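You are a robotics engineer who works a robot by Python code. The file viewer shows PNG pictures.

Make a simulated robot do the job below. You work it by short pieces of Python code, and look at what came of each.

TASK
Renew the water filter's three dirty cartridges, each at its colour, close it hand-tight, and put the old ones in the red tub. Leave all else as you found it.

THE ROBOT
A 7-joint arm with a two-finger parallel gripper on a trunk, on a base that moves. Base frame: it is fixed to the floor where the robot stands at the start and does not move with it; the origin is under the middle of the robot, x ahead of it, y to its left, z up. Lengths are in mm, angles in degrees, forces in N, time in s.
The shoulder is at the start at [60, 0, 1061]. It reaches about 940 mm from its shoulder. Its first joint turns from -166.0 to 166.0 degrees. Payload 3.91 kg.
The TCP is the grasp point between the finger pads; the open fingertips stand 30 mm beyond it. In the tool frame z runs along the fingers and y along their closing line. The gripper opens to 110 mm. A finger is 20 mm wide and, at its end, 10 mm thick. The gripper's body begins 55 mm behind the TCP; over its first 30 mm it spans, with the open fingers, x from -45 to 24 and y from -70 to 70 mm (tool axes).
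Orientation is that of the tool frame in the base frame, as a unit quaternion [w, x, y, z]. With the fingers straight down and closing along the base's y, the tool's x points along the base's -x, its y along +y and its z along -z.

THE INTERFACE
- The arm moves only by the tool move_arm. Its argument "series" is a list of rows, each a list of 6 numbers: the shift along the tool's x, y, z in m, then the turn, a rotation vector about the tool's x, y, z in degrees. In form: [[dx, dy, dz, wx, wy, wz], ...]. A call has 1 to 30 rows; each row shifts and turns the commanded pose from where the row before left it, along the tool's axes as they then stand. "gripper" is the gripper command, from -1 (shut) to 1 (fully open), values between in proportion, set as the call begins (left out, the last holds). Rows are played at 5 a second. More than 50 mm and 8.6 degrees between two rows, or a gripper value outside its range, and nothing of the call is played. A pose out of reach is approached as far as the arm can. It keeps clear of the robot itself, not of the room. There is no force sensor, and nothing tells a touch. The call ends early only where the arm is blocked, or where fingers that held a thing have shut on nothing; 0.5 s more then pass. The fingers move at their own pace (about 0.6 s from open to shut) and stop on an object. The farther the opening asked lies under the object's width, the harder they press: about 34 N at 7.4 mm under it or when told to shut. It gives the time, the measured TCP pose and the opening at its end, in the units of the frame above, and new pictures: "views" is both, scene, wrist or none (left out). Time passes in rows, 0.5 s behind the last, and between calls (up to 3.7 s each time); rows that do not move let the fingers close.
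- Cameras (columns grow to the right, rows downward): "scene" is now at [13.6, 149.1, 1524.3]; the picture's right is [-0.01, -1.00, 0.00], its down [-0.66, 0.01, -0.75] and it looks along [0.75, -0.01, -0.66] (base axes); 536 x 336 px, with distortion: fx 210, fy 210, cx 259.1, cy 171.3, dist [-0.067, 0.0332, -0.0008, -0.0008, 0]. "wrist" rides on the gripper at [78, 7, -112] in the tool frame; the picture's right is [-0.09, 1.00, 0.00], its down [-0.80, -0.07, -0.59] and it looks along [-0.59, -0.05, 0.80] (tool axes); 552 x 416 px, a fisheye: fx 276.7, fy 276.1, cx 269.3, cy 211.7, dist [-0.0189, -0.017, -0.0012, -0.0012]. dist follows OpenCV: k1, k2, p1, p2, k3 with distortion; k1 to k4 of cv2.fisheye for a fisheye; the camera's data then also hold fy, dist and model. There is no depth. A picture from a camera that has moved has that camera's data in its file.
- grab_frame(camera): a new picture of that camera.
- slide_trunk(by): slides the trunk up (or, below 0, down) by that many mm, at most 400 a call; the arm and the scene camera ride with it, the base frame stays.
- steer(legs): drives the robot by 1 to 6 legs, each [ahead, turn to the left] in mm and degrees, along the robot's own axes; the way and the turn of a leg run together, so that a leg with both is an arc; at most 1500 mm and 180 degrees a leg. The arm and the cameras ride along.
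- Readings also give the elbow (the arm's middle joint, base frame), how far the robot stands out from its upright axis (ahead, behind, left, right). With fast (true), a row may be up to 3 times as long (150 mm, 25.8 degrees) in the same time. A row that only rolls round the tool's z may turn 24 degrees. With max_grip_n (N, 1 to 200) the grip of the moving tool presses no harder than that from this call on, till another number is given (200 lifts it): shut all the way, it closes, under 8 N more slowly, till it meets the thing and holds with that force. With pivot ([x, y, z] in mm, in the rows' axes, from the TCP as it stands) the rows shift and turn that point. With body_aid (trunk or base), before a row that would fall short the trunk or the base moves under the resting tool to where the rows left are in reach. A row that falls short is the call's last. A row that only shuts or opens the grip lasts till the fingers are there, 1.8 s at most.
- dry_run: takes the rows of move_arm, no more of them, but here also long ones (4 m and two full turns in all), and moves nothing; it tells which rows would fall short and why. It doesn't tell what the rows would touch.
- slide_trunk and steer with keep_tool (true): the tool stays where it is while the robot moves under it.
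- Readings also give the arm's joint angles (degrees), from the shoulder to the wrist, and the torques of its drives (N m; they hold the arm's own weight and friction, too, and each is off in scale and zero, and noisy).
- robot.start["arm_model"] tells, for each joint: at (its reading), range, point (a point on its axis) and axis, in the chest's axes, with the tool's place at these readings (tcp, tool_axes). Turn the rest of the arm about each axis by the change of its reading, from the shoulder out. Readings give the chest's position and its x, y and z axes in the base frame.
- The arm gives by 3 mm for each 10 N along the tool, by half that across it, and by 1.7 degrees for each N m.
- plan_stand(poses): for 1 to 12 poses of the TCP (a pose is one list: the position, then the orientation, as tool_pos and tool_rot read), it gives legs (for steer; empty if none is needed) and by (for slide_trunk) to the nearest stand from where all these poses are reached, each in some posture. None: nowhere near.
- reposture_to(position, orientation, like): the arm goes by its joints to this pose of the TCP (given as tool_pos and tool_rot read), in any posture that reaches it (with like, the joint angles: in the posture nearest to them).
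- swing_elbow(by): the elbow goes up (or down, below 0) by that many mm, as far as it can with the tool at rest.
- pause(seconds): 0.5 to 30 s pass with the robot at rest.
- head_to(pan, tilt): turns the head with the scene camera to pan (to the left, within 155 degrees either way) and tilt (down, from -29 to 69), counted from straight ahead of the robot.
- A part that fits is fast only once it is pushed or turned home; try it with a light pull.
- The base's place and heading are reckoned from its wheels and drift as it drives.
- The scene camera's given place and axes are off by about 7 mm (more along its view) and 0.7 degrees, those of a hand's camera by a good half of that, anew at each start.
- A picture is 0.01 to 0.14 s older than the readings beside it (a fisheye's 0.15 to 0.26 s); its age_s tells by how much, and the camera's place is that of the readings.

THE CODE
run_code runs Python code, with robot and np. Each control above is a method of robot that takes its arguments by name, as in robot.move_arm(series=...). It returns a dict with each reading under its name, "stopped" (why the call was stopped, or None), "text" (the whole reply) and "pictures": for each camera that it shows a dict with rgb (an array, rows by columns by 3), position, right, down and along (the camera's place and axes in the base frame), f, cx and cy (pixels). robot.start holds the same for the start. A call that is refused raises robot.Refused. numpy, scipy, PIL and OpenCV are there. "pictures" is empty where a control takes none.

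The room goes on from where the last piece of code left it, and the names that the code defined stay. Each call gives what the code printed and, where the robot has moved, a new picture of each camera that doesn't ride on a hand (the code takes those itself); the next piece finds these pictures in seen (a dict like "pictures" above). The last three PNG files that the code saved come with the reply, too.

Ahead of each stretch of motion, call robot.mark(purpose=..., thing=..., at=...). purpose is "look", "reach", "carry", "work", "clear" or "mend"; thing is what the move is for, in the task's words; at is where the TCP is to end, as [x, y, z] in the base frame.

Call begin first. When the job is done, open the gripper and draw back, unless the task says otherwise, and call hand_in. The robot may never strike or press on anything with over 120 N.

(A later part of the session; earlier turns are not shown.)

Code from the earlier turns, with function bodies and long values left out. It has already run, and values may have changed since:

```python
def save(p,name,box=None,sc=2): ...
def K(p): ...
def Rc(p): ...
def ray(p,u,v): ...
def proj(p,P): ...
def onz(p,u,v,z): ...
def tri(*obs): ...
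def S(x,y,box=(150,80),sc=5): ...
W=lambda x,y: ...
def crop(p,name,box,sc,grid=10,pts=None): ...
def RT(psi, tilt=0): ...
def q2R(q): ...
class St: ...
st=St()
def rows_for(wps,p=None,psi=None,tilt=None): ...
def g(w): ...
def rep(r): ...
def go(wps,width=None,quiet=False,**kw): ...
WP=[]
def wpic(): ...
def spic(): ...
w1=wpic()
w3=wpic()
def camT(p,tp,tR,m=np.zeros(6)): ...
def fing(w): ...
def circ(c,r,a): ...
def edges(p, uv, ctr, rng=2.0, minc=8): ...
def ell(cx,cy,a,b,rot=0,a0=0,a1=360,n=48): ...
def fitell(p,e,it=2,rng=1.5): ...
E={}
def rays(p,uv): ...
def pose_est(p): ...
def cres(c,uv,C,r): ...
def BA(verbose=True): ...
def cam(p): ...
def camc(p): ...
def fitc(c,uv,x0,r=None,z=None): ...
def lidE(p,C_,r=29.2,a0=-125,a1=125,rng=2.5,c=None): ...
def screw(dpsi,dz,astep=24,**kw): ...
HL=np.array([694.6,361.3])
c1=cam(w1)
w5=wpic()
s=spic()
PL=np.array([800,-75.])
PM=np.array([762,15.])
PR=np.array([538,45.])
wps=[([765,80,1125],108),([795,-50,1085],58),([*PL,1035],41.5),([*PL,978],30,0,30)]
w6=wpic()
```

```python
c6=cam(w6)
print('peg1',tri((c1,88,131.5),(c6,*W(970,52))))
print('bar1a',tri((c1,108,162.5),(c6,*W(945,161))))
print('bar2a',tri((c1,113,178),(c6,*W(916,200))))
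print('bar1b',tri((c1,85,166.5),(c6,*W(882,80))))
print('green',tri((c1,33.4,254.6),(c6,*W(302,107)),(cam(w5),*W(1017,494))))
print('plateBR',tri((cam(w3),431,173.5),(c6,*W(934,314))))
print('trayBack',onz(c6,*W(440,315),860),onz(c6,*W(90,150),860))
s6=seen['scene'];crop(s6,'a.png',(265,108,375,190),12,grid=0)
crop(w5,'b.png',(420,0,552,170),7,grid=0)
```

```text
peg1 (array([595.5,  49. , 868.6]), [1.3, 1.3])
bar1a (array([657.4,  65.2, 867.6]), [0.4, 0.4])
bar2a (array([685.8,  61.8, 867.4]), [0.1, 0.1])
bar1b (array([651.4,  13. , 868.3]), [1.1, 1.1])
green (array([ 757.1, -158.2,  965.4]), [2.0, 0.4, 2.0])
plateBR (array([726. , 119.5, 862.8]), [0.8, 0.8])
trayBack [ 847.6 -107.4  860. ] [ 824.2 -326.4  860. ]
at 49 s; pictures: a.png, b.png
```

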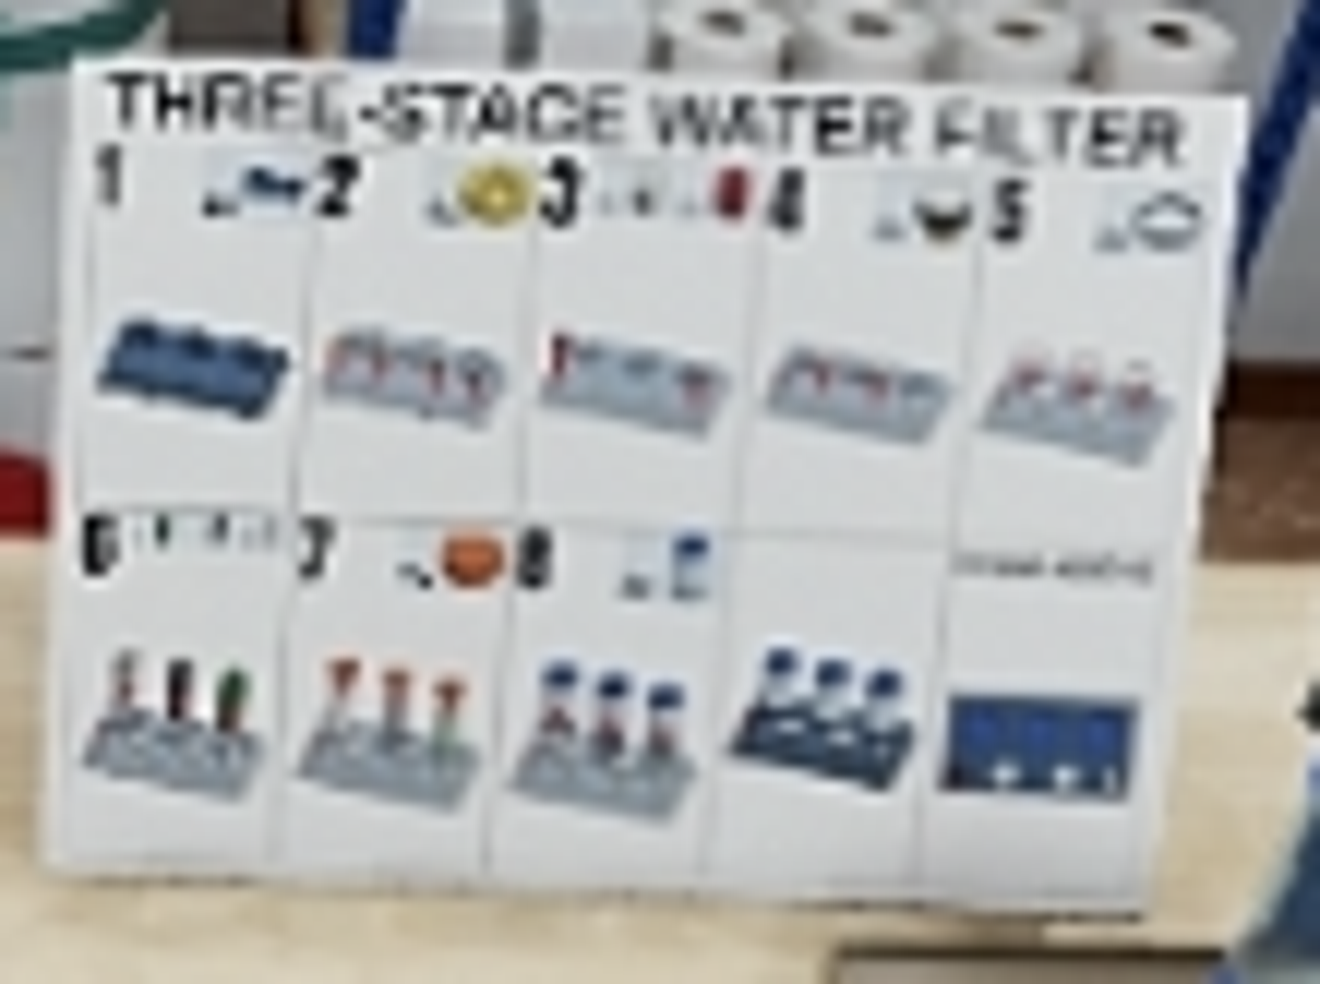

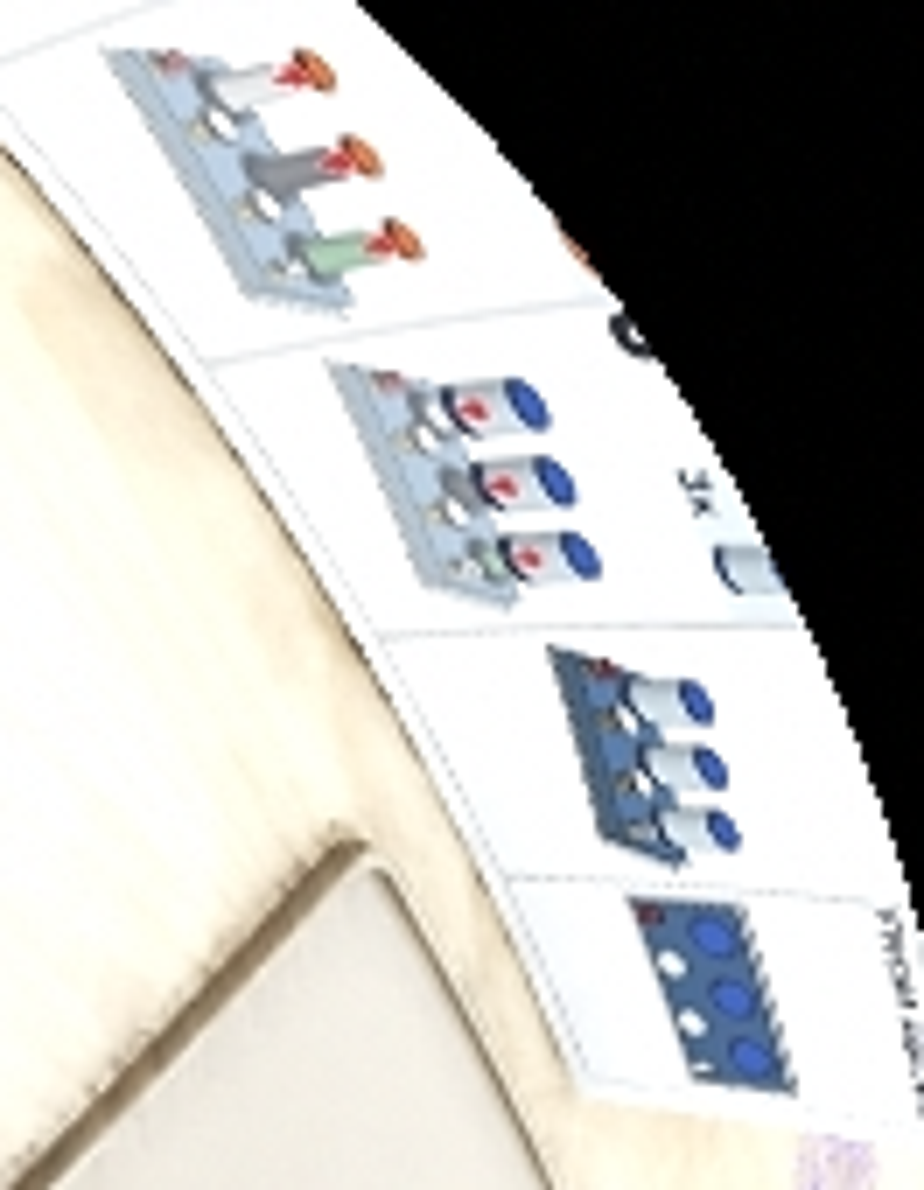

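```python
go([([*PL,966],None,None,12),([*PL,959],None,None,4)])
```

```text
t 49.9 cmd [800. -75. 959.] 30.0 0.0 err [-0.9 -2.2 -1. ] rot [-0.17, 0.19, 0.02] w 57.7 
   q [52.1, 57.4, 44.0, 63.6, -38.2, 72.5, -44.7] tau [-0.04, -24.64, 5.94, -5.98, -0.04, -0.08, 0.04]
at 50 s; pictures: scene
```

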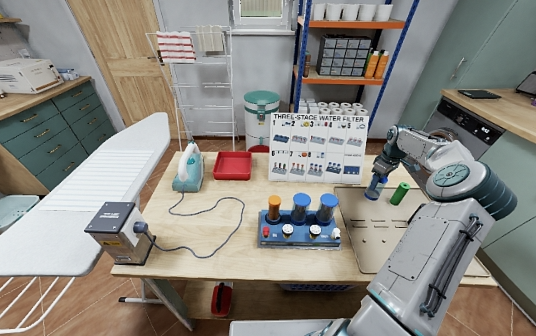

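```python
def touch(step=2.5,maxn=4,thr=2.0,ref=None):
    ref=st.r['joint torques'][1] if ref is None else ref
    for i in range(maxn):
        go([(st.p-[0,0,step],)])
        if st.r['joint torques'][1]-ref>thr: return True
    return False
print(touch())
w7=wpic();crop(w7,'a.png',(150,20,400,270),4)
```

```text
t 50.3 cmd [800.  -75.  956.5] 30.0 0.0 err [-0.4 -0.2 -0.8] rot [-0.17, 0.19, 0.02] w 57.7 
   q [52.1, 57.5, 43.9, 63.9, -38.2, 72.1, -44.5] tau [-0.27, -24.09, 5.55, -6.03, -0.02, -0.07, 0.03] 
t 50.8 cmd [800. -75. 954.] 30.0 0.0 err [-0.5 -0.4  1.4] rot [-0.06, 0.22, 0.02] w 57.7 
   q [52.1, 57.6, 43.9, 63.7, -38.2, 72.1, -44.6] tau [-0.58, -21.18, 4.71, -5.15, 0.05, -0.13, 0.0] 
True
at 51 s; pictures: scene, a.png
```

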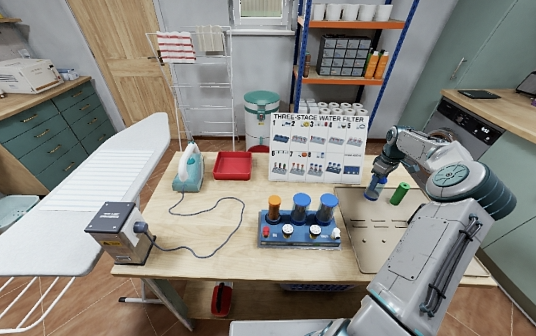

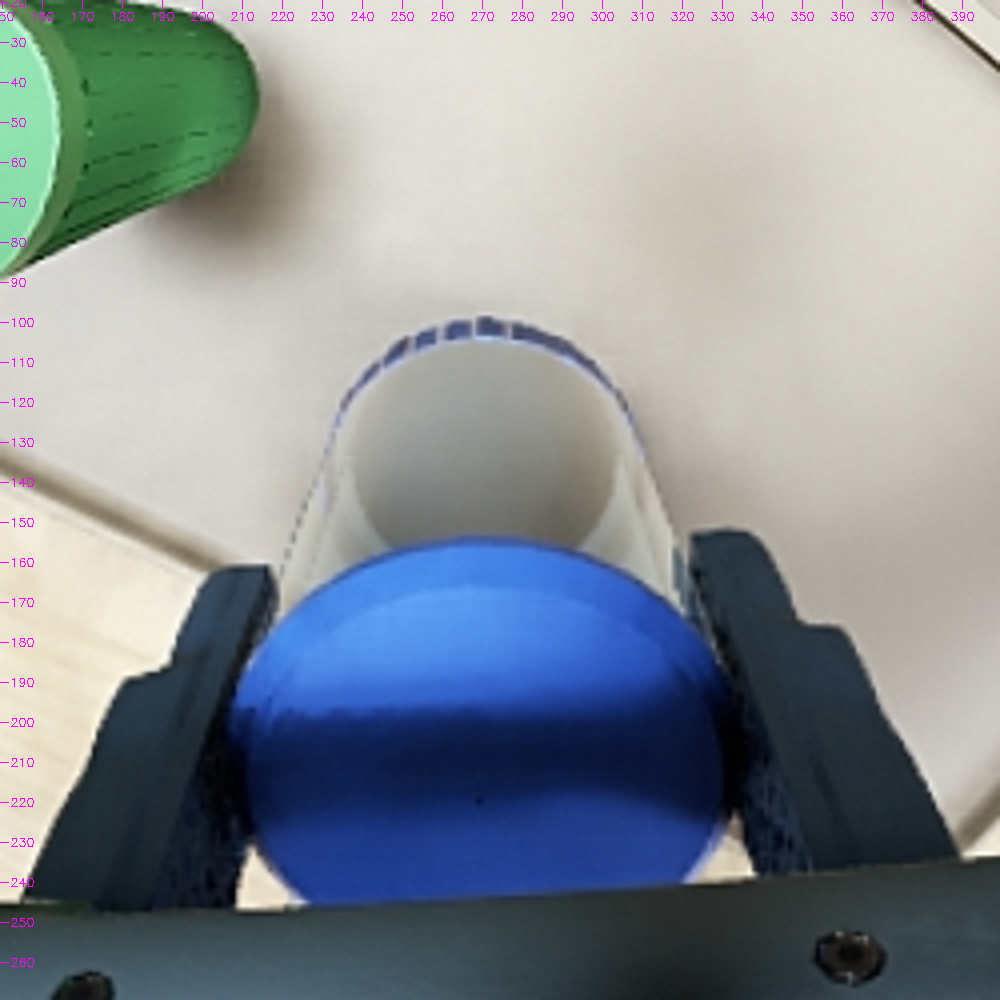

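```python
HM=np.array([684.5,272.3]);HR=2*HM-HL
robot.mark(purpose='clear',thing='left filter housing',at=[*PL,1030])
go([(None,),([*PL,1030],5,0,25)],width=76)
w8=wpic()
robot.mark(purpose='reach',thing='middle filter housing',at=[*HM,992])
go([([760,20,1065],-45),([*HM,1055],-162)],width=72)
w9=wpic()
def lidfit(p,xy,z=1002.5,r=29.5,a0=-125,a1=125,c=None,show=None):
    c=c or camc(p);C_=np.array([*xy,z])
    for rng in(4,2.5,1.5):
        e=lidE(p,C_,r,a0,a1,rng,c);f=fitc(c,e,[*C_,r],r=r,z=z);C_=f[0][:3]
    print('fixed z',f,'free z',fitc(c,e,[*C_,r],r=r)[0],'by readings',fitc(cam(p),e,[*C_,r],r=r,z=z)[0])
    if show:
        u,v=proj(c,C_)[0].astype(int);crop(p,show,(u-90,v-80,u+90,v+70),5,pts=e)
    return C_,e
Cc,e=lidfit(w9,HM,a0=-175,a1=175,show='a.png');E[len(WP)-1,'M']=e
save(w8,'b.png');save(w9,'c.png')
```

```text
t 52.5 cmd [ 800.  -75. 1030.] 5.0 0.0 err [-0.6 -1.6  0.7] rot [0.0, 0.0, -0.07] w 76.0 
   q [49.4, 52.2, 40.0, 57.9, -31.2, 79.2, -23.9] tau [-0.68, -23.17, 4.71, -6.71, 0.01, 0.03, -0.03] 
t 57.0 cmd [ 684.5  272.3 1055. ] -162.0 0.0 err [-0.1  0.8 -0.3] rot [0.1, 0.13, -0.28] w 72.0 
   q [15.7, 11.8, 18.1, 112.9, -4.3, 56.2, 163.2] tau [-0.26, -12.84, 1.3, -6.48, -0.11, -0.15, -0.01] 
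fixed z (array([ 685.2,  273.4, 1002.5,   29.5]), 0.4, 43) free z [ 685.2  273.4 1002.7   29.5] by readings [ 685.6  274.2 1002.5   29.5]
at 57 s; pictures: scene, a.png, b.png, c.png
```

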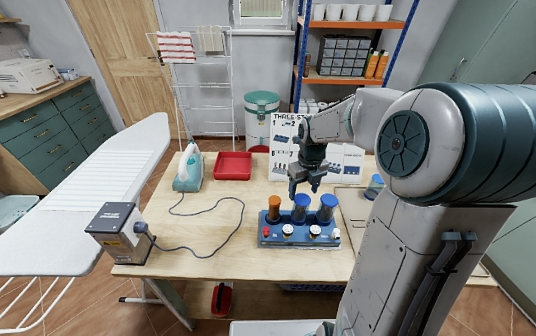

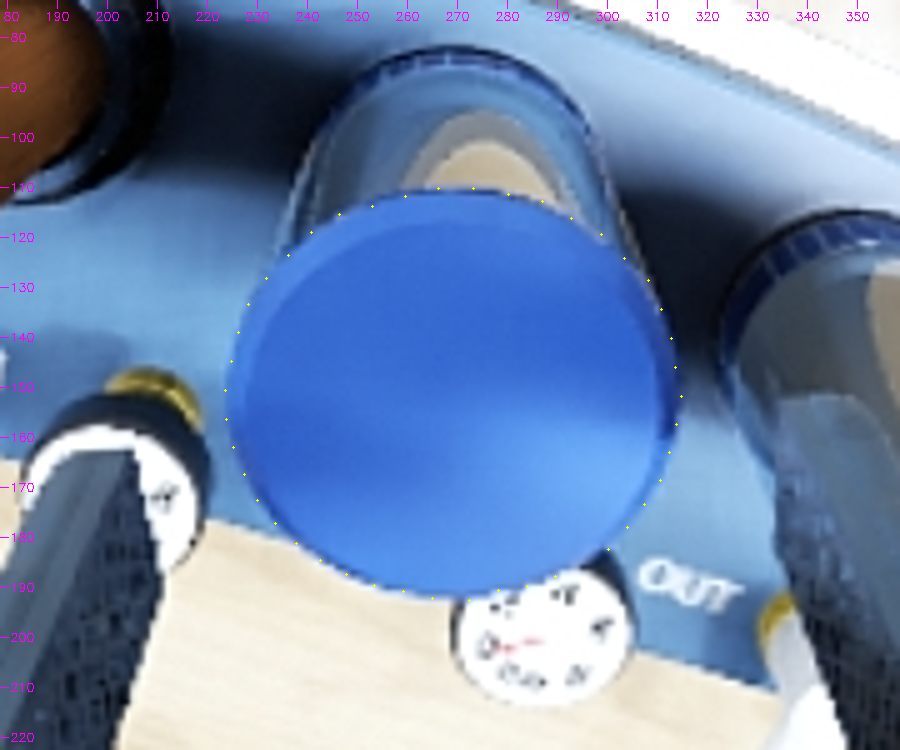

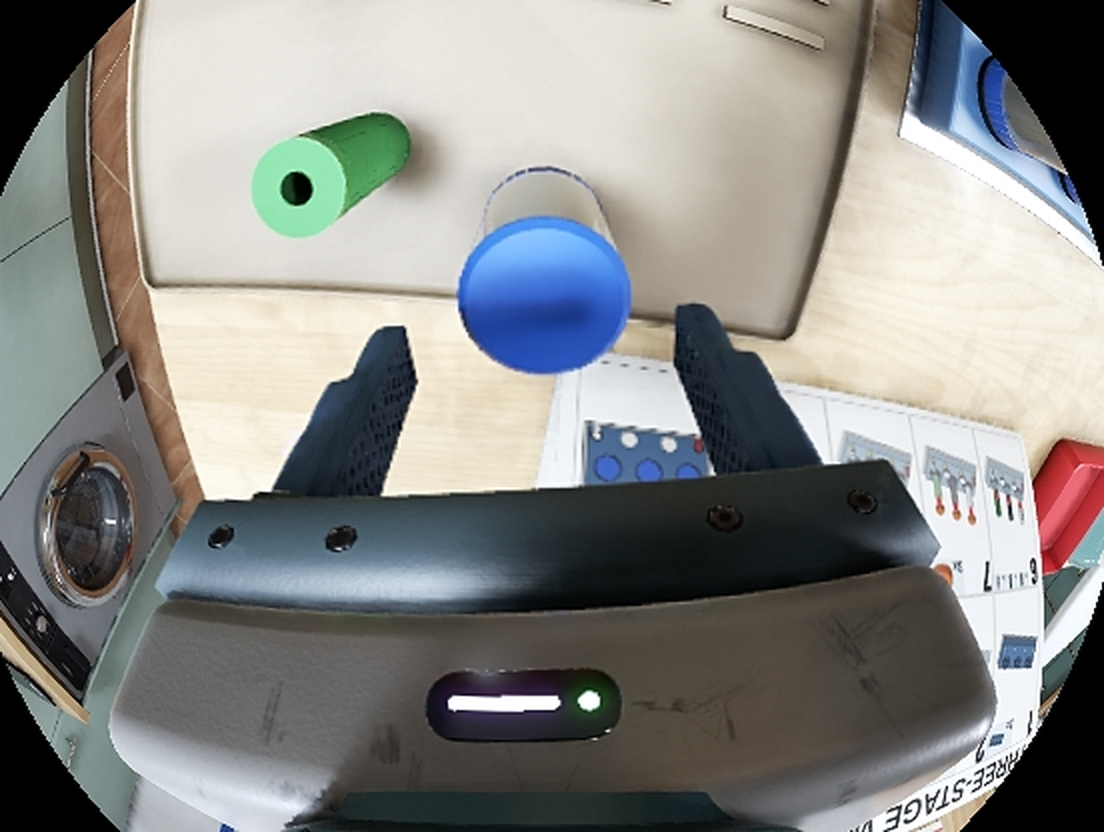

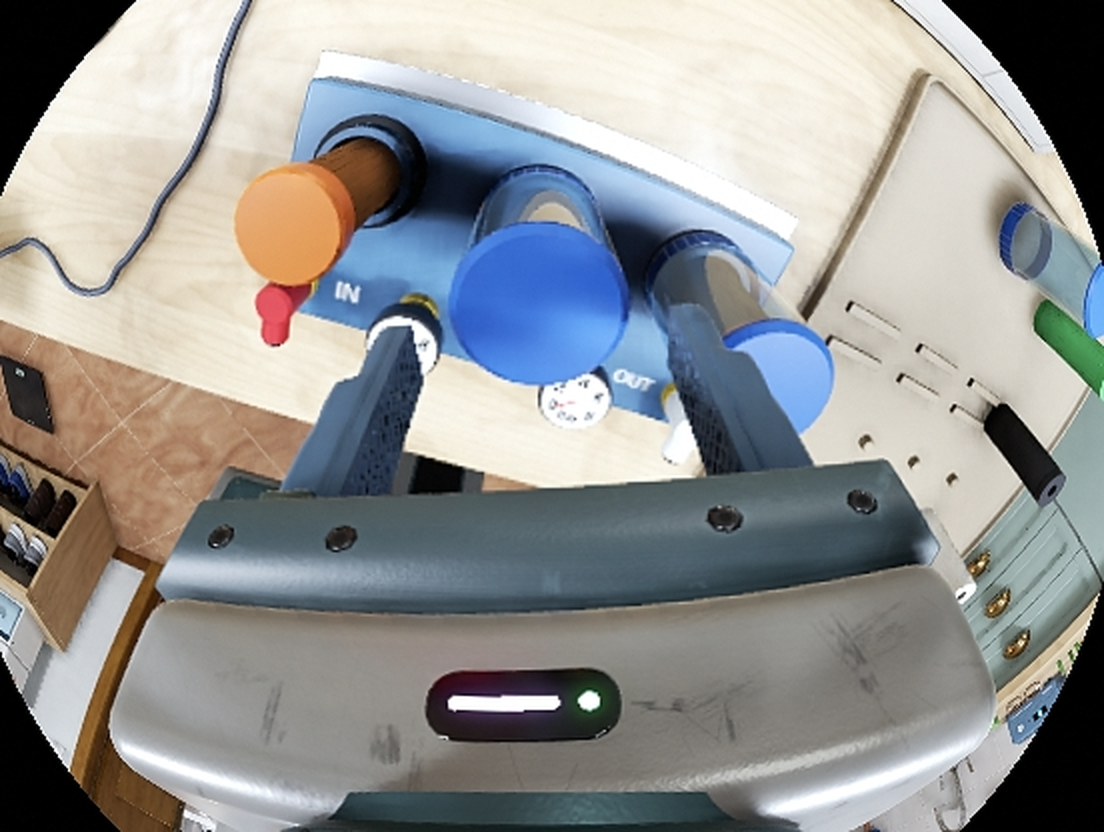

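```python
HM=np.array([685.0,273.0])
go([([*HM,1030],-161),([*HM,992],-160,0,25)],width=72)
wa=wpic();Cc,e=lidfit(wa,HM)
assert np.linalg.norm(Cc[:2]-HM)<2.5
go([(None,)],width=0)
robot.mark(purpose='work',thing='middle filter housing',at=[*HM,1006])
for d in (1.5,1.5,3): screw(d,0)
screw(360,3)
go([(None,),([*HM,995],-160,0,None,24)],width=70,quiet=True)
go([(None,)],width=0,quiet=True)
screw(366,3)
go([(None,),([*HM,998],-160,0,None,24)],width=70,quiet=True)
go([(None,)],width=0,quiet=True)
screw(366,8)
wb=wpic();crop(wb,'b.png',(150,20,400,270),4)
```

```text
t 58.1 cmd [685. 273. 992.] -160.0 0.0 err [-0.2  0.   0.1] rot [0.09, 0.13, -0.19] w 72.0 
   q [16.7, 17.5, 19.7, 117.6, -7.8, 46.3, 164.4] tau [-0.76, -12.68, 1.4, -6.5, -0.09, -0.1, 0.05] 
fixed z (array([ 686.6,  271.5, 1002.5,   29.5]), 0.6, 37) free z [ 686.3  271.4 1001.6   29.5] by readings [ 686.9  271.7 1002.5   29.5]
t 59.0 cmd [685. 273. 992.] -160.0 0.0 err [ 0.  -2.  -0.1] rot [0.09, 0.13, -0.3] w 58.3 
   q [16.6, 17.5, 19.5, 117.5, -7.9, 46.2, 164.4] tau [-1.36, -12.82, 2.54, -5.17, 0.49, 0.4, 0.05] 
t 59.5 cmd [685. 273. 992.] -158.5 0.0 err [ 0.  -2.  -0.1] rot [-0.02, 0.11, -0.99] w 58.3 
   q [16.7, 17.5, 19.6, 117.5, -7.9, 46.2, 163.6] tau [-0.96, -12.89, 2.22, -4.83, -0.11, 0.53, -0.2] 
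t 59.9 cmd [685. 273. 992.] -157.0 0.0 err [ 0.  -2.  -0.1] rot [0.09, 0.14, -0.74] w 58.3 
   q [16.9, 17.6, 19.9, 117.5, -8.1, 46.3, 162.1] tau [-1.2, -13.79, 3.21, -6.66, 0.38, 0.17, -0.14] 
t 60.4 cmd [685. 273. 992.] -154.0 0.0 err [ 0.  -2.  -0.1] rot [0.06, 0.25, -0.23] w 58.3 
   q [17.4, 17.7, 20.4, 117.5, -8.3, 46.3, 158.7] tau [-0.29, -13.51, 2.11, -5.25, -0.06, -0.49, -0.03] 
t 63.9 cmd [685. 273. 995.] 206.0 0.0 err [ 1.3 -1.2 -0.1] rot [0.16, -0.2, 0.02] w 58.3 
   q [60.0, 60.8, 93.1, 117.5, -62.6, 79.1, -153.5] tau [0.22, -14.9, 8.49, -2.4, 0.34, 0.3, -0.03] 
t 72.5 cmd [685. 273. 998.] 206.0 0.0 err [ 1.8 -0.7 -0.3] rot [-0.03, 0.11, -0.1] w 58.3 
   q [59.7, 61.0, 93.3, 117.2, -62.6, 79.8, -153.6] tau [-0.04, -16.03, 9.26, -4.89, -0.27, 0.03, 0.0] 
t 81.5 cmd [ 685.  273. 1006.] 206.0 0.0 err [ 0.7 -1.6 -1.4] rot [-0.03, 0.11, -0.12] w 57.8 
   q [60.0, 60.8, 94.4, 116.6, -61.6, 80.9, -154.0] tau [-0.44, -15.2, 8.57, -3.34, 0.05, -0.18, 0.08]
at 82 s; pictures: scene, b.png
```

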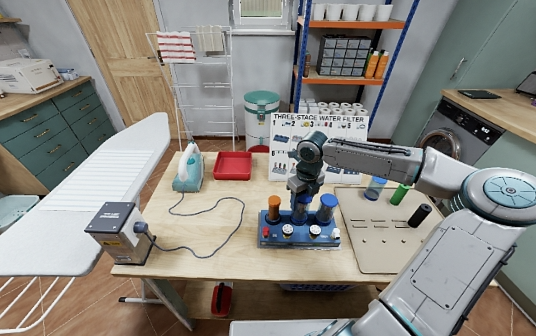

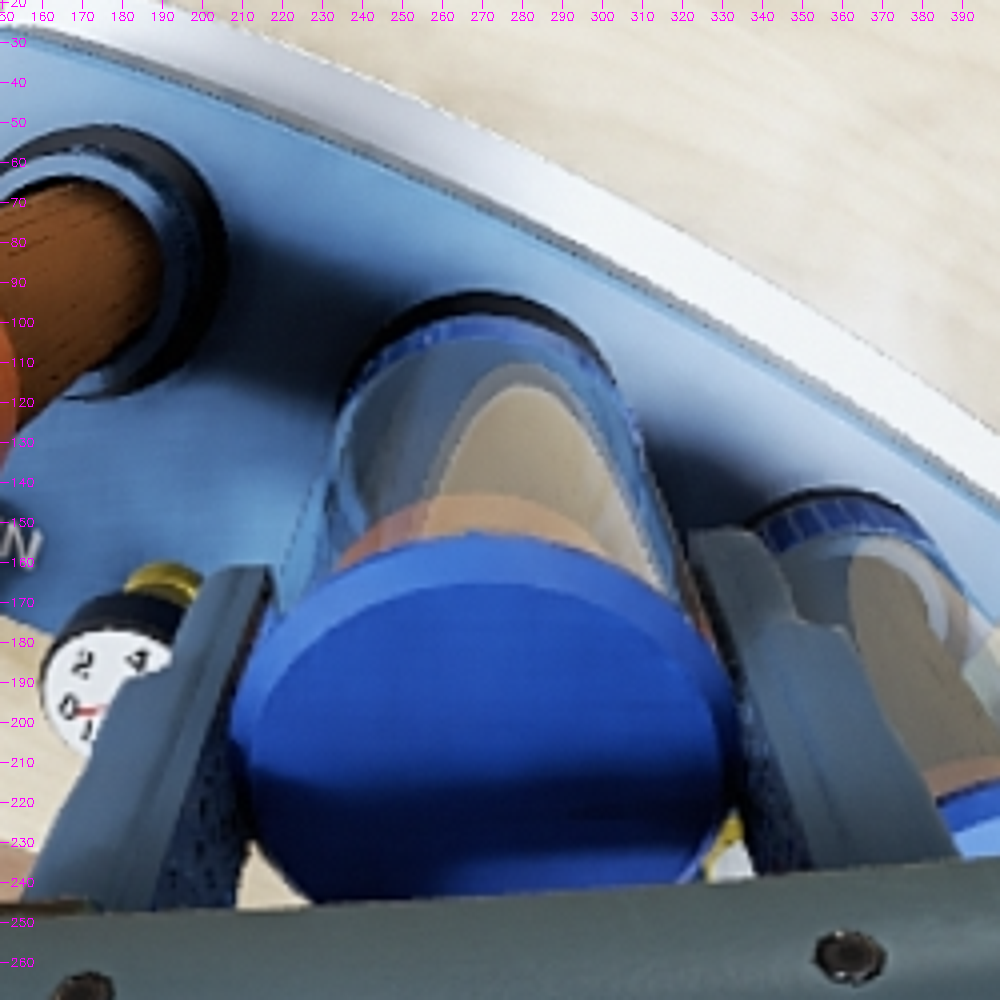

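```python
robot.mark(purpose='carry',thing='middle filter housing',at=[*PM,955])
HM=np.array([685.6,272.4])
go([([*HM,1030],None,None,12),([*HM,1125],190,None,35)])
wm=wpic()
go([([745,90,1125],108),([*PM,1090],66),([*PM,1010],30),([*PM,966],20,0,25),([*PM,954.5],20,0,4)])
wb=wpic();save(wb,'b.png');save(wm,'a.png')
```

```text
t 83.2 cmd [ 685.6  272.4 1125. ] 190.0 0.0 err [ 2.1 -2.   1.5] rot [0.0, 0.0, 0.1] w 57.8 
   q [62.2, 51.0, 102.8, 105.5, -49.3, 89.9, -145.7] tau [-0.03, -13.36, 8.18, -4.95, 0.06, -0.17, -0.03] 
t 88.4 cmd [762.   15.  954.5] 20.0 0.0 err [-0.2 -1.   2.5] rot [-0.02, 0.11, 0.04] w 57.8 
   q [58.2, 49.5, 52.0, 87.3, -41.9, 64.1, -20.6] tau [-1.1, -17.27, 5.11, -4.38, 0.05, -0.14, 0.02]
at 88 s; pictures: scene, b.png, a.png
```

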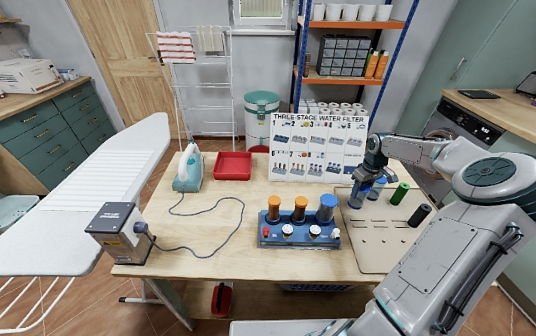

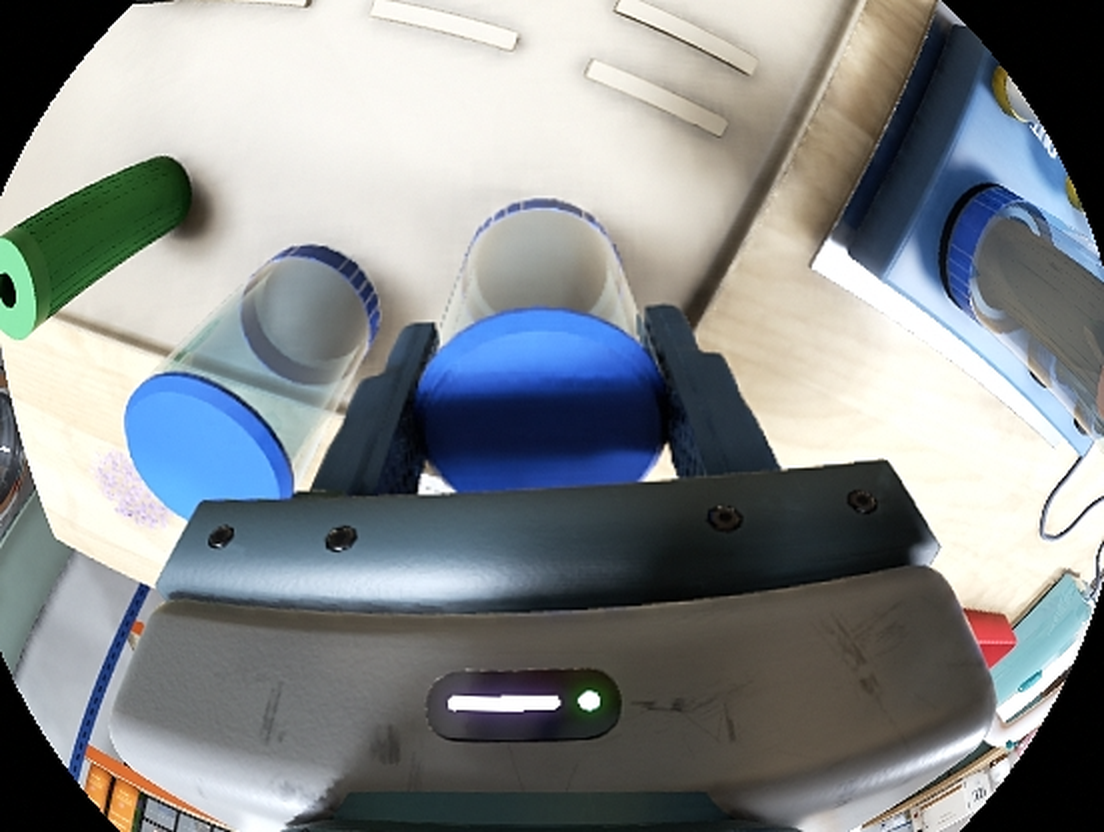

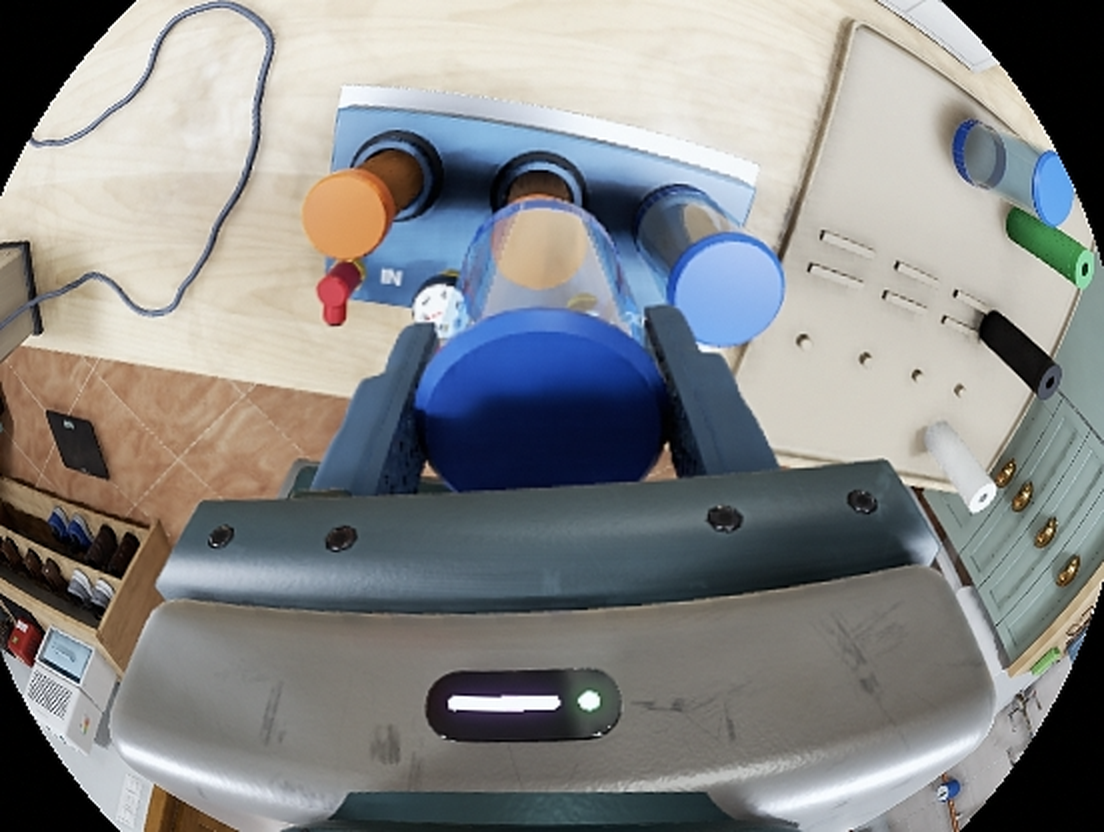

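```python
HR=np.array([676.3,183.6])
robot.mark(purpose='clear',thing='middle filter housing',at=[*PM,1040])
go([(None,),([*PM,1040],-13,0,22)],width=74)
w10=wpic()
robot.mark(purpose='reach',thing='right filter housing',at=[*HR,992])
go([([745,50,1060],-46),([*HR,1050],-162)],width=72)
w11=wpic()
Cc,e=lidfit(w11,HR,a0=-175,a1=175,show='a.png');E[len(WP)-1,'R']=e
lidfit(wm,HR,a0=-175,a1=175)
lidfit(w10,PM,z=966.5,a0=-175,a1=175);lidfit(w8,PL,z=966.5,a0=-175,a1=175)
save(w11,'b.png')
```

```text
t 90.0 cmd [ 762.   15. 1040.] -13.0 0.0 err [-2.  -1.4 -0.5] rot [0.01, 0.11, -0.21] w 73.9 
   q [56.4, 41.6, 49.2, 82.1, -32.1, 71.0, 5.8] tau [-0.06, -19.3, 5.27, -6.42, 0.09, 0.0, -0.01] 
t 94.1 cmd [ 676.3  183.6 1050. ] -162.0 0.0 err [ 0.7 -0.9  1. ] rot [0.08, 0.24, -0.51] w 71.1 
   q [32.3, 13.3, 23.3, 112.3, -6.3, 55.8, 153.1] tau [0.06, -12.24, 1.66, -6.95, -0.06, 0.03, 0.0] 
fixed z (array([ 676.3,  184.9, 1002.5,   29.5]), 0.38, 44) free z [ 676.5  185.  1003.    29.5] by readings [ 675.7  183.5 1002.5   29.5]
fixed z (array([ 674. ,  183.5, 1002.5,   29.5]), 0.56, 39) free z [ 674.9  184.8 1005.3   29.5] by readings [ 675.7  180.8 1002.5   29.5]
fixed z (array([764.3,  15.3, 966.5,  29.5]), 0.62, 26) free z [763.6  15.5 969.4  29.5] by readings [762.2  13.2 966.5  29.5]
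fixed z (array([800.9, -74.2, 966.5,  29.5]), 0.65, 44) free z [799.9 -74.2 969.   29.5] by readings [801.  -75.8 966.5  29.5]
at 94 s; pictures: scene, a.png, b.png
```

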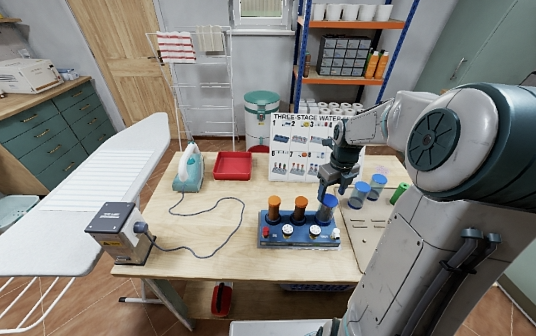

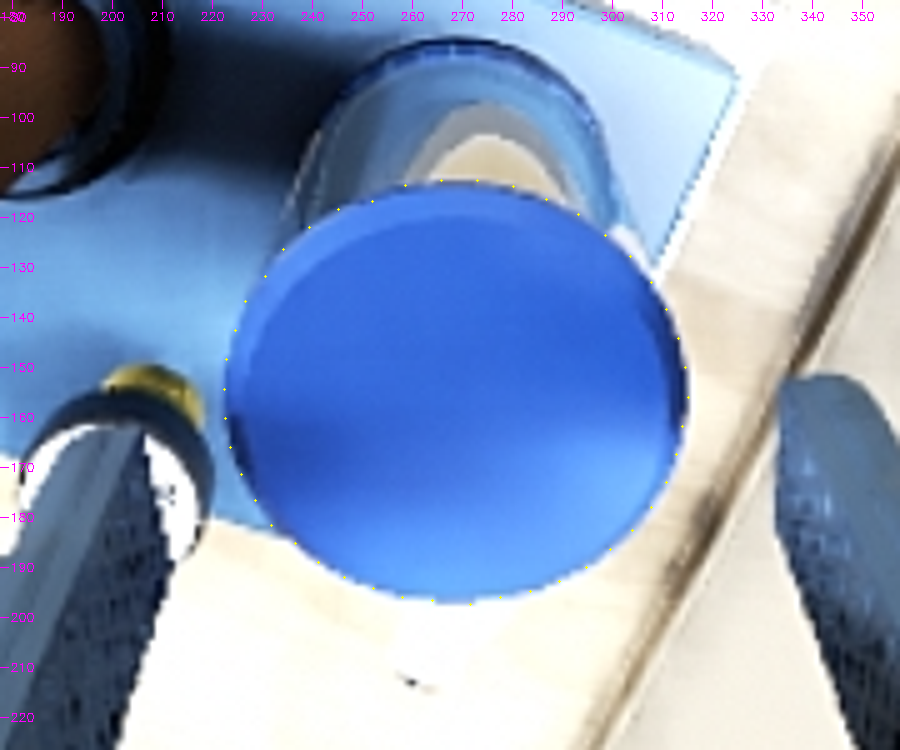

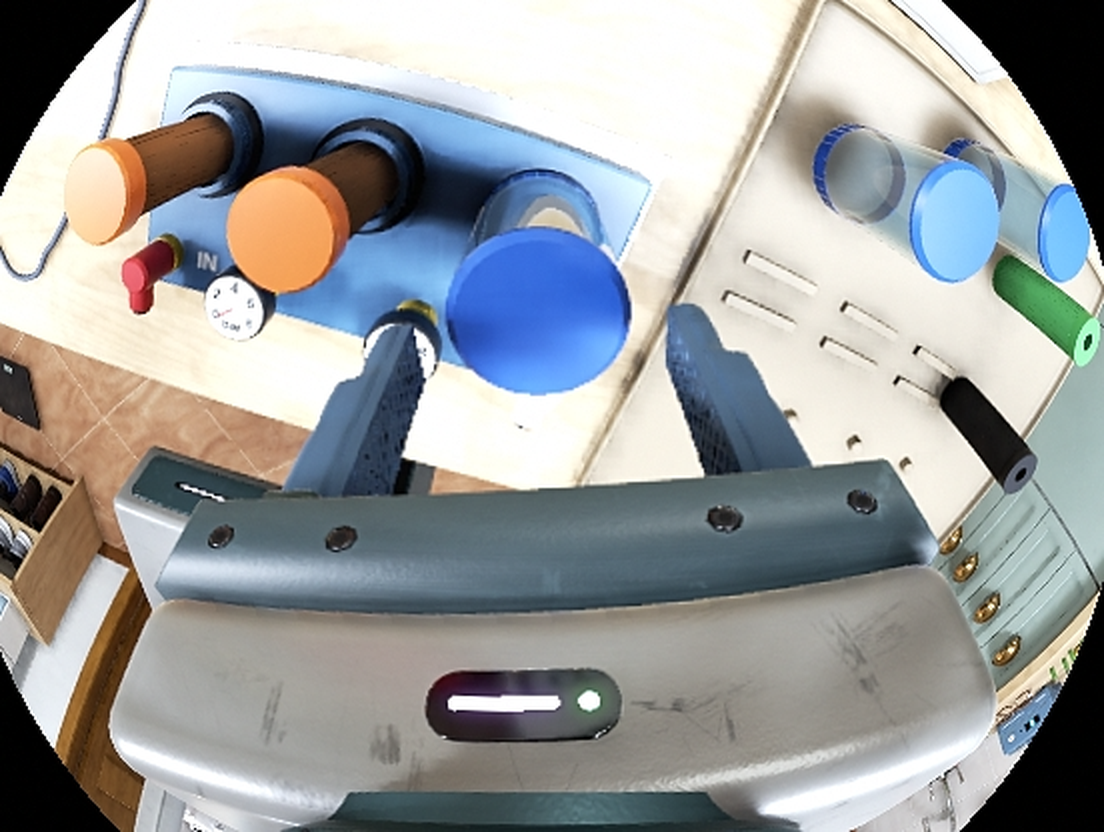

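```python
HR=np.array([676.2,183.8])
go([([*HR,1025],-166),([*HR,992],-168,0,20)],width=72)
wa=wpic();Cc,e=lidfit(wa,HR)
assert np.linalg.norm(Cc[:2]-HR)<2.5
go([(None,)],width=0)
robot.mark(purpose='work',thing='right filter housing',at=[*HR,1006])
go([(None,-162),([*HR,995],198,0,None,24)])
go([(None,),([*HR,995],-168,0,None,24)],width=70,quiet=True)
go([(None,)],width=0,quiet=True)
screw(366,3)
go([(None,),([*HR,998],-168,0,None,24)],width=70,quiet=True)
go([(None,)],width=0,quiet=True)
screw(366,8)
print(st.r['elbow'])
wb=wpic();crop(wb,'b.png',(150,20,400,270),4)
```

```text
t 95.2 cmd [676.2 183.8 992. ] -168.0 0.0 err [ 1.9 -2.   0.5] rot [0.0, 0.0, 0.06] w 71.1 
   q [31.9, 18.8, 23.5, 116.4, -10.1, 46.7, 161.9] tau [-0.11, -14.31, 1.79, -5.85, 0.09, 0.01, 0.02] 
fixed z (array([ 675.4,  183.5, 1002.5,   29.5]), 0.73, 38) free z [ 675.9  183.5 1003.8   29.5] by readings [ 677.6  181.9 1002.5   29.5]
t 96.2 cmd [676.2 183.8 992. ] -168.0 0.0 err [ 1.4 -1.5  0.7] rot [0.0, 0.0, 0.06] w 58.6 
   q [32.0, 18.7, 23.5, 116.4, -10.0, 46.8, 161.9] tau [-0.91, -13.49, 1.49, -5.94, -0.26, -0.18, 0.23] 
t 99.9 cmd [676.2 183.8 995. ] 198.0 0.0 err [-0.1 -2.2  0.3] rot [0.28, -0.3, 0.06] w 58.6 
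   q [71.1, 64.7, 95.0, 116.3, -65.1, 82.9, -156.6] tau [-0.59, -16.81, 9.98, -3.8, -0.32, -0.06, 0.06] 
t 108.7 cmd [676.2 183.8 998. ] 198.0 0.0 err [ 1.2 -1.2  0.6] rot [0.23, 0.04, -0.28] w 57.7 
   q [70.9, 64.6, 95.4, 116.0, -64.7, 83.6, -156.4] tau [0.12, -15.82, 8.7, -2.31, 0.0, 0.43, 0.06] 
t 117.4 cmd [ 676.2  183.8 1006. ] 198.0 0.0 err [ 1.7 -1.3  0.5] rot [-0.23, -0.04, -0.28] w 58.1 
   q [71.0, 64.3, 96.5, 115.5, -64.3, 84.7, -156.3] tau [-0.51, -15.86, 9.22, -3.18, 0.08, -0.17, 0.08] 
[392.6, -24.2, 1229.4]
at 117 s; pictures: scene, b.png
```

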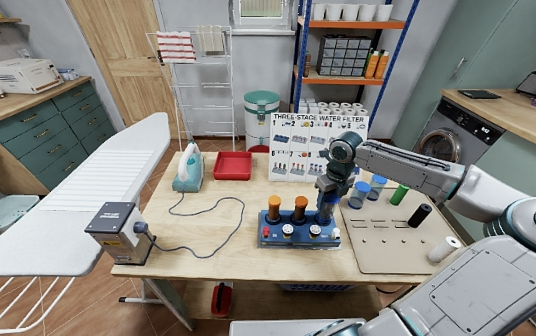

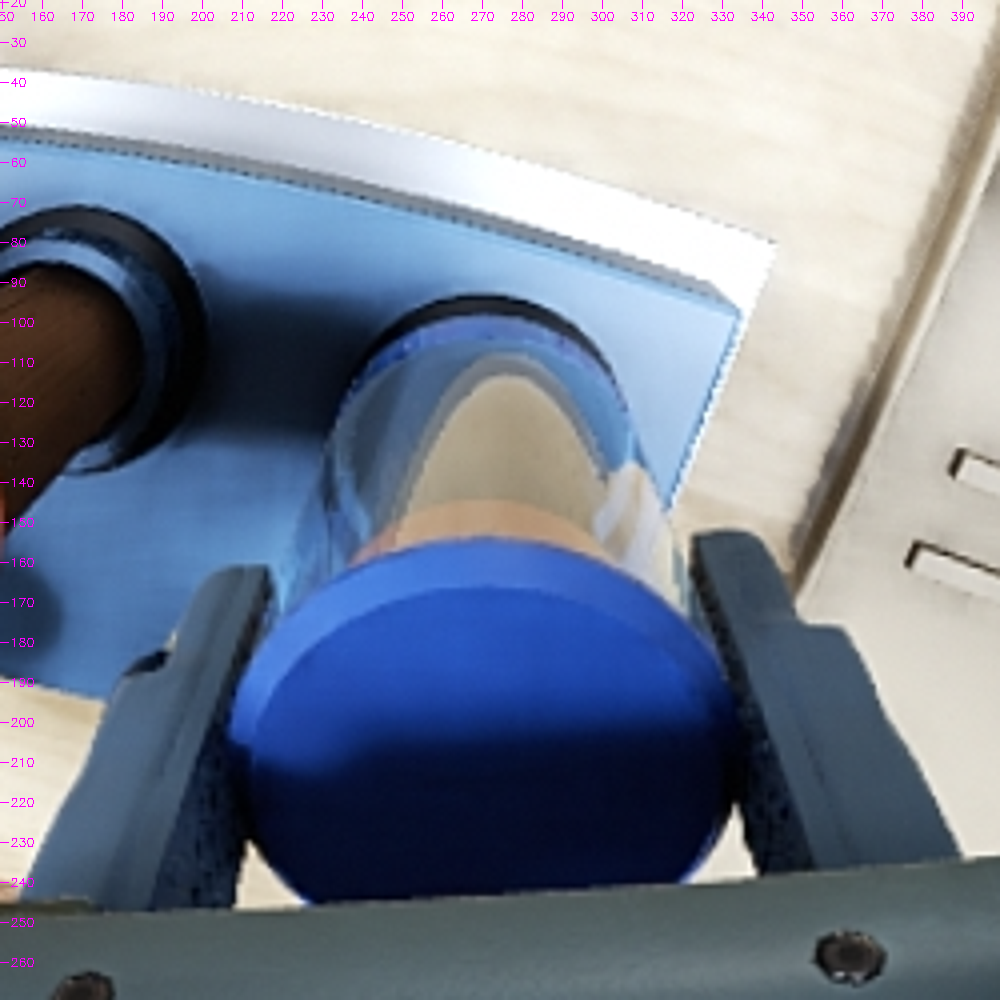

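```python
robot.mark(purpose='carry',thing='right filter housing',at=[*PR,955])
go([([*HR,1030],None,None,12),([*HR,1125],175,None,35)])
wr=wpic()
wps=[([580,85,1115],108),([*PR,1075],66),([*PR,1010],38),([*PR,966],30,0,25),([*PR,955],30,0,4)]
t=robot.dry_run(series=rows_for(wps)[0])['text'];print(t);assert 'every row' in t
go(wps)
wb=wpic();save(wb,'b.png');save(wr,'a.png')
```

```text
t 118.9 cmd [ 676.2  183.8 1125. ] 175.0 0.0 err [-4.  -2.4 -1.3] rot [0.12, 0.11, -0.04] w 58.1 
   q [73.9, 53.1, 104.0, 105.5, -50.7, 91.5, -141.4] tau [-0.61, -13.55, 8.26, -4.63, -0.08, -0.02, 0.02] 
every row is in reach
t 123.6 cmd [538.  45. 955.] 30.0 0.0 err [-0.8  0.   1.7] rot [0.0, 0.0, -0.2] w 58.1 
   q [97.4, 33.0, 70.9, 128.6, -43.3, 48.4, -31.2] tau [0.14, -10.35, 4.16, -3.17, 0.08, 0.08, 0.08]
at 124 s; pictures: scene, b.png, a.png
```

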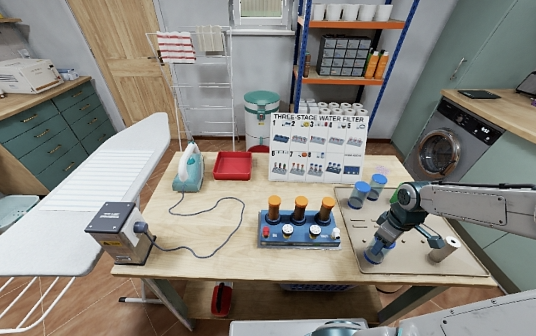

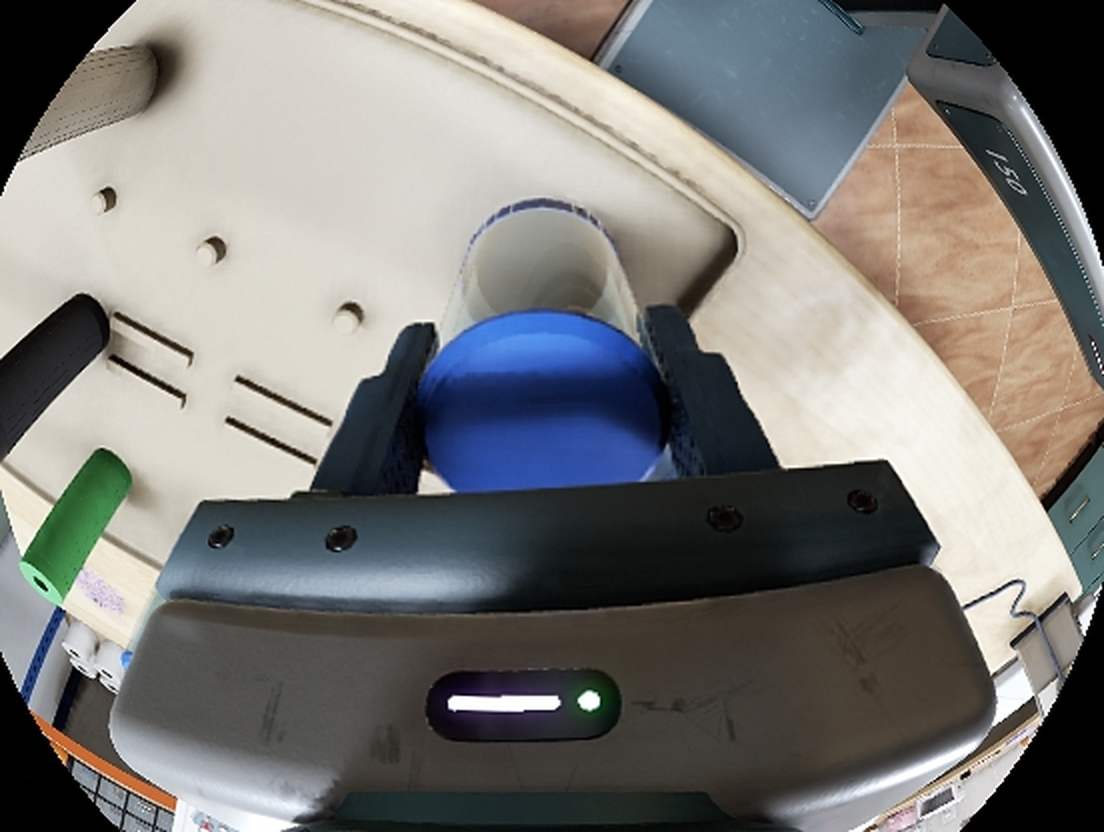

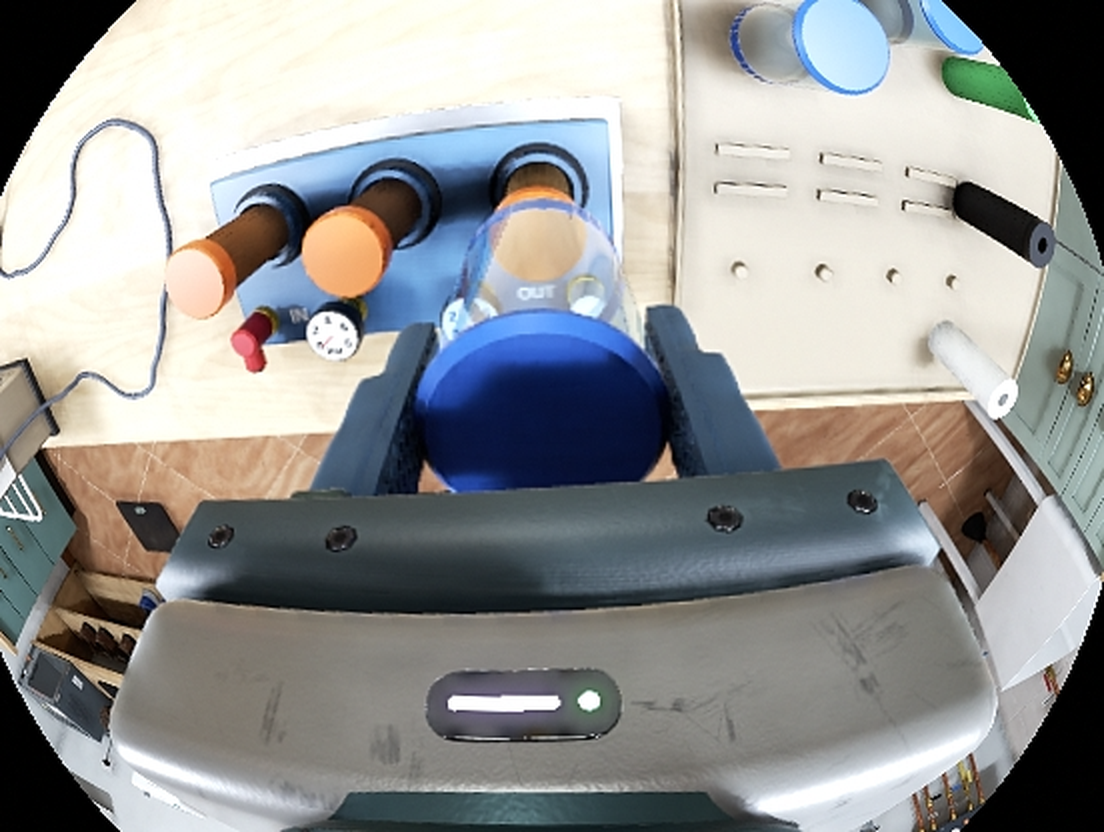

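```python
a=np.arange(0,360,10)
c=camc(w11)
e=fitell(w11,ell(140,116,25.5,29.5,-15));print('capM',fitc(c,e,[*HM,997,20]),fitc(c,e,[*HM,997,20],r=20),fitc(c,e,[*HM,997,20],r=21))
crop(w11,'a.png',(100,50,230,160),9,pts=e)
c=camc(w9)
e=fitell(w9,ell(143,113,25.5,29,-15));print('capL',fitc(c,e,[*HL,997,20],r=20),fitc(c,e,[*HL,997,20],r=21))
crop(w9,'b.png',(100,50,230,160),9,pts=e)
e6=fitell(w6,ell(153,54,34,36,30));e8=fitell(w8,ell(149,93.5,23,25,0))
h6=fitell(w6,ell(151,53.3,11.5,12,30));h8=fitell(w8,ell(148,93.7,8,8.5,0))
for z in(962,965,968): print(z,fitc(camc(w6),e6,[757,-158,z,17],z=z),fitc(camc(w8),e8,[757,-158,z,17],z=z),fitc(camc(w6),h6,[757,-158,z,6],z=z))
crop(w6,'c.png',(105,5,245,105),8,pts=np.r_[e6,h6])
```

```text
capM (array([684. , 278.5, 990. ,  21.4]), 0.57, 46) (array([ 688.2,  273.4, 1001.1,   20. ]), 0.57, 46) (array([685.2, 277.1, 993.1,  21. ]), 0.57, 46)
capL (array([ 697.1,  361.6, 1001.4,   20. ]), 0.62, 45) (array([694.1, 365.2, 993.2,  21. ]), 0.62, 45)
962 (array([ 757.6, -156.6,  962. ,   18.3]), 0.36, 47) (array([ 756.8, -159.1,  962. ,   18.5]), 0.24, 46) (array([ 757.6, -156.9,  962. ,    6.3]), 0.11, 48)
965 (array([ 757. , -155.5,  965. ,   17.9]), 0.36, 47) (array([ 756.3, -157.7,  965. ,   18.2]), 0.24, 46) (array([ 757. , -155.7,  965. ,    6.1]), 0.11, 48)
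968 (array([ 756.4, -154.3,  968. ,   17.5]), 0.36, 47) (array([ 755.7, -156.3,  968. ,   17.9]), 0.24, 46) (array([ 756.4, -154.5,  968. ,    6. ]), 0.11, 48)
at 124 s; pictures: a.png, b.png, c.png
```

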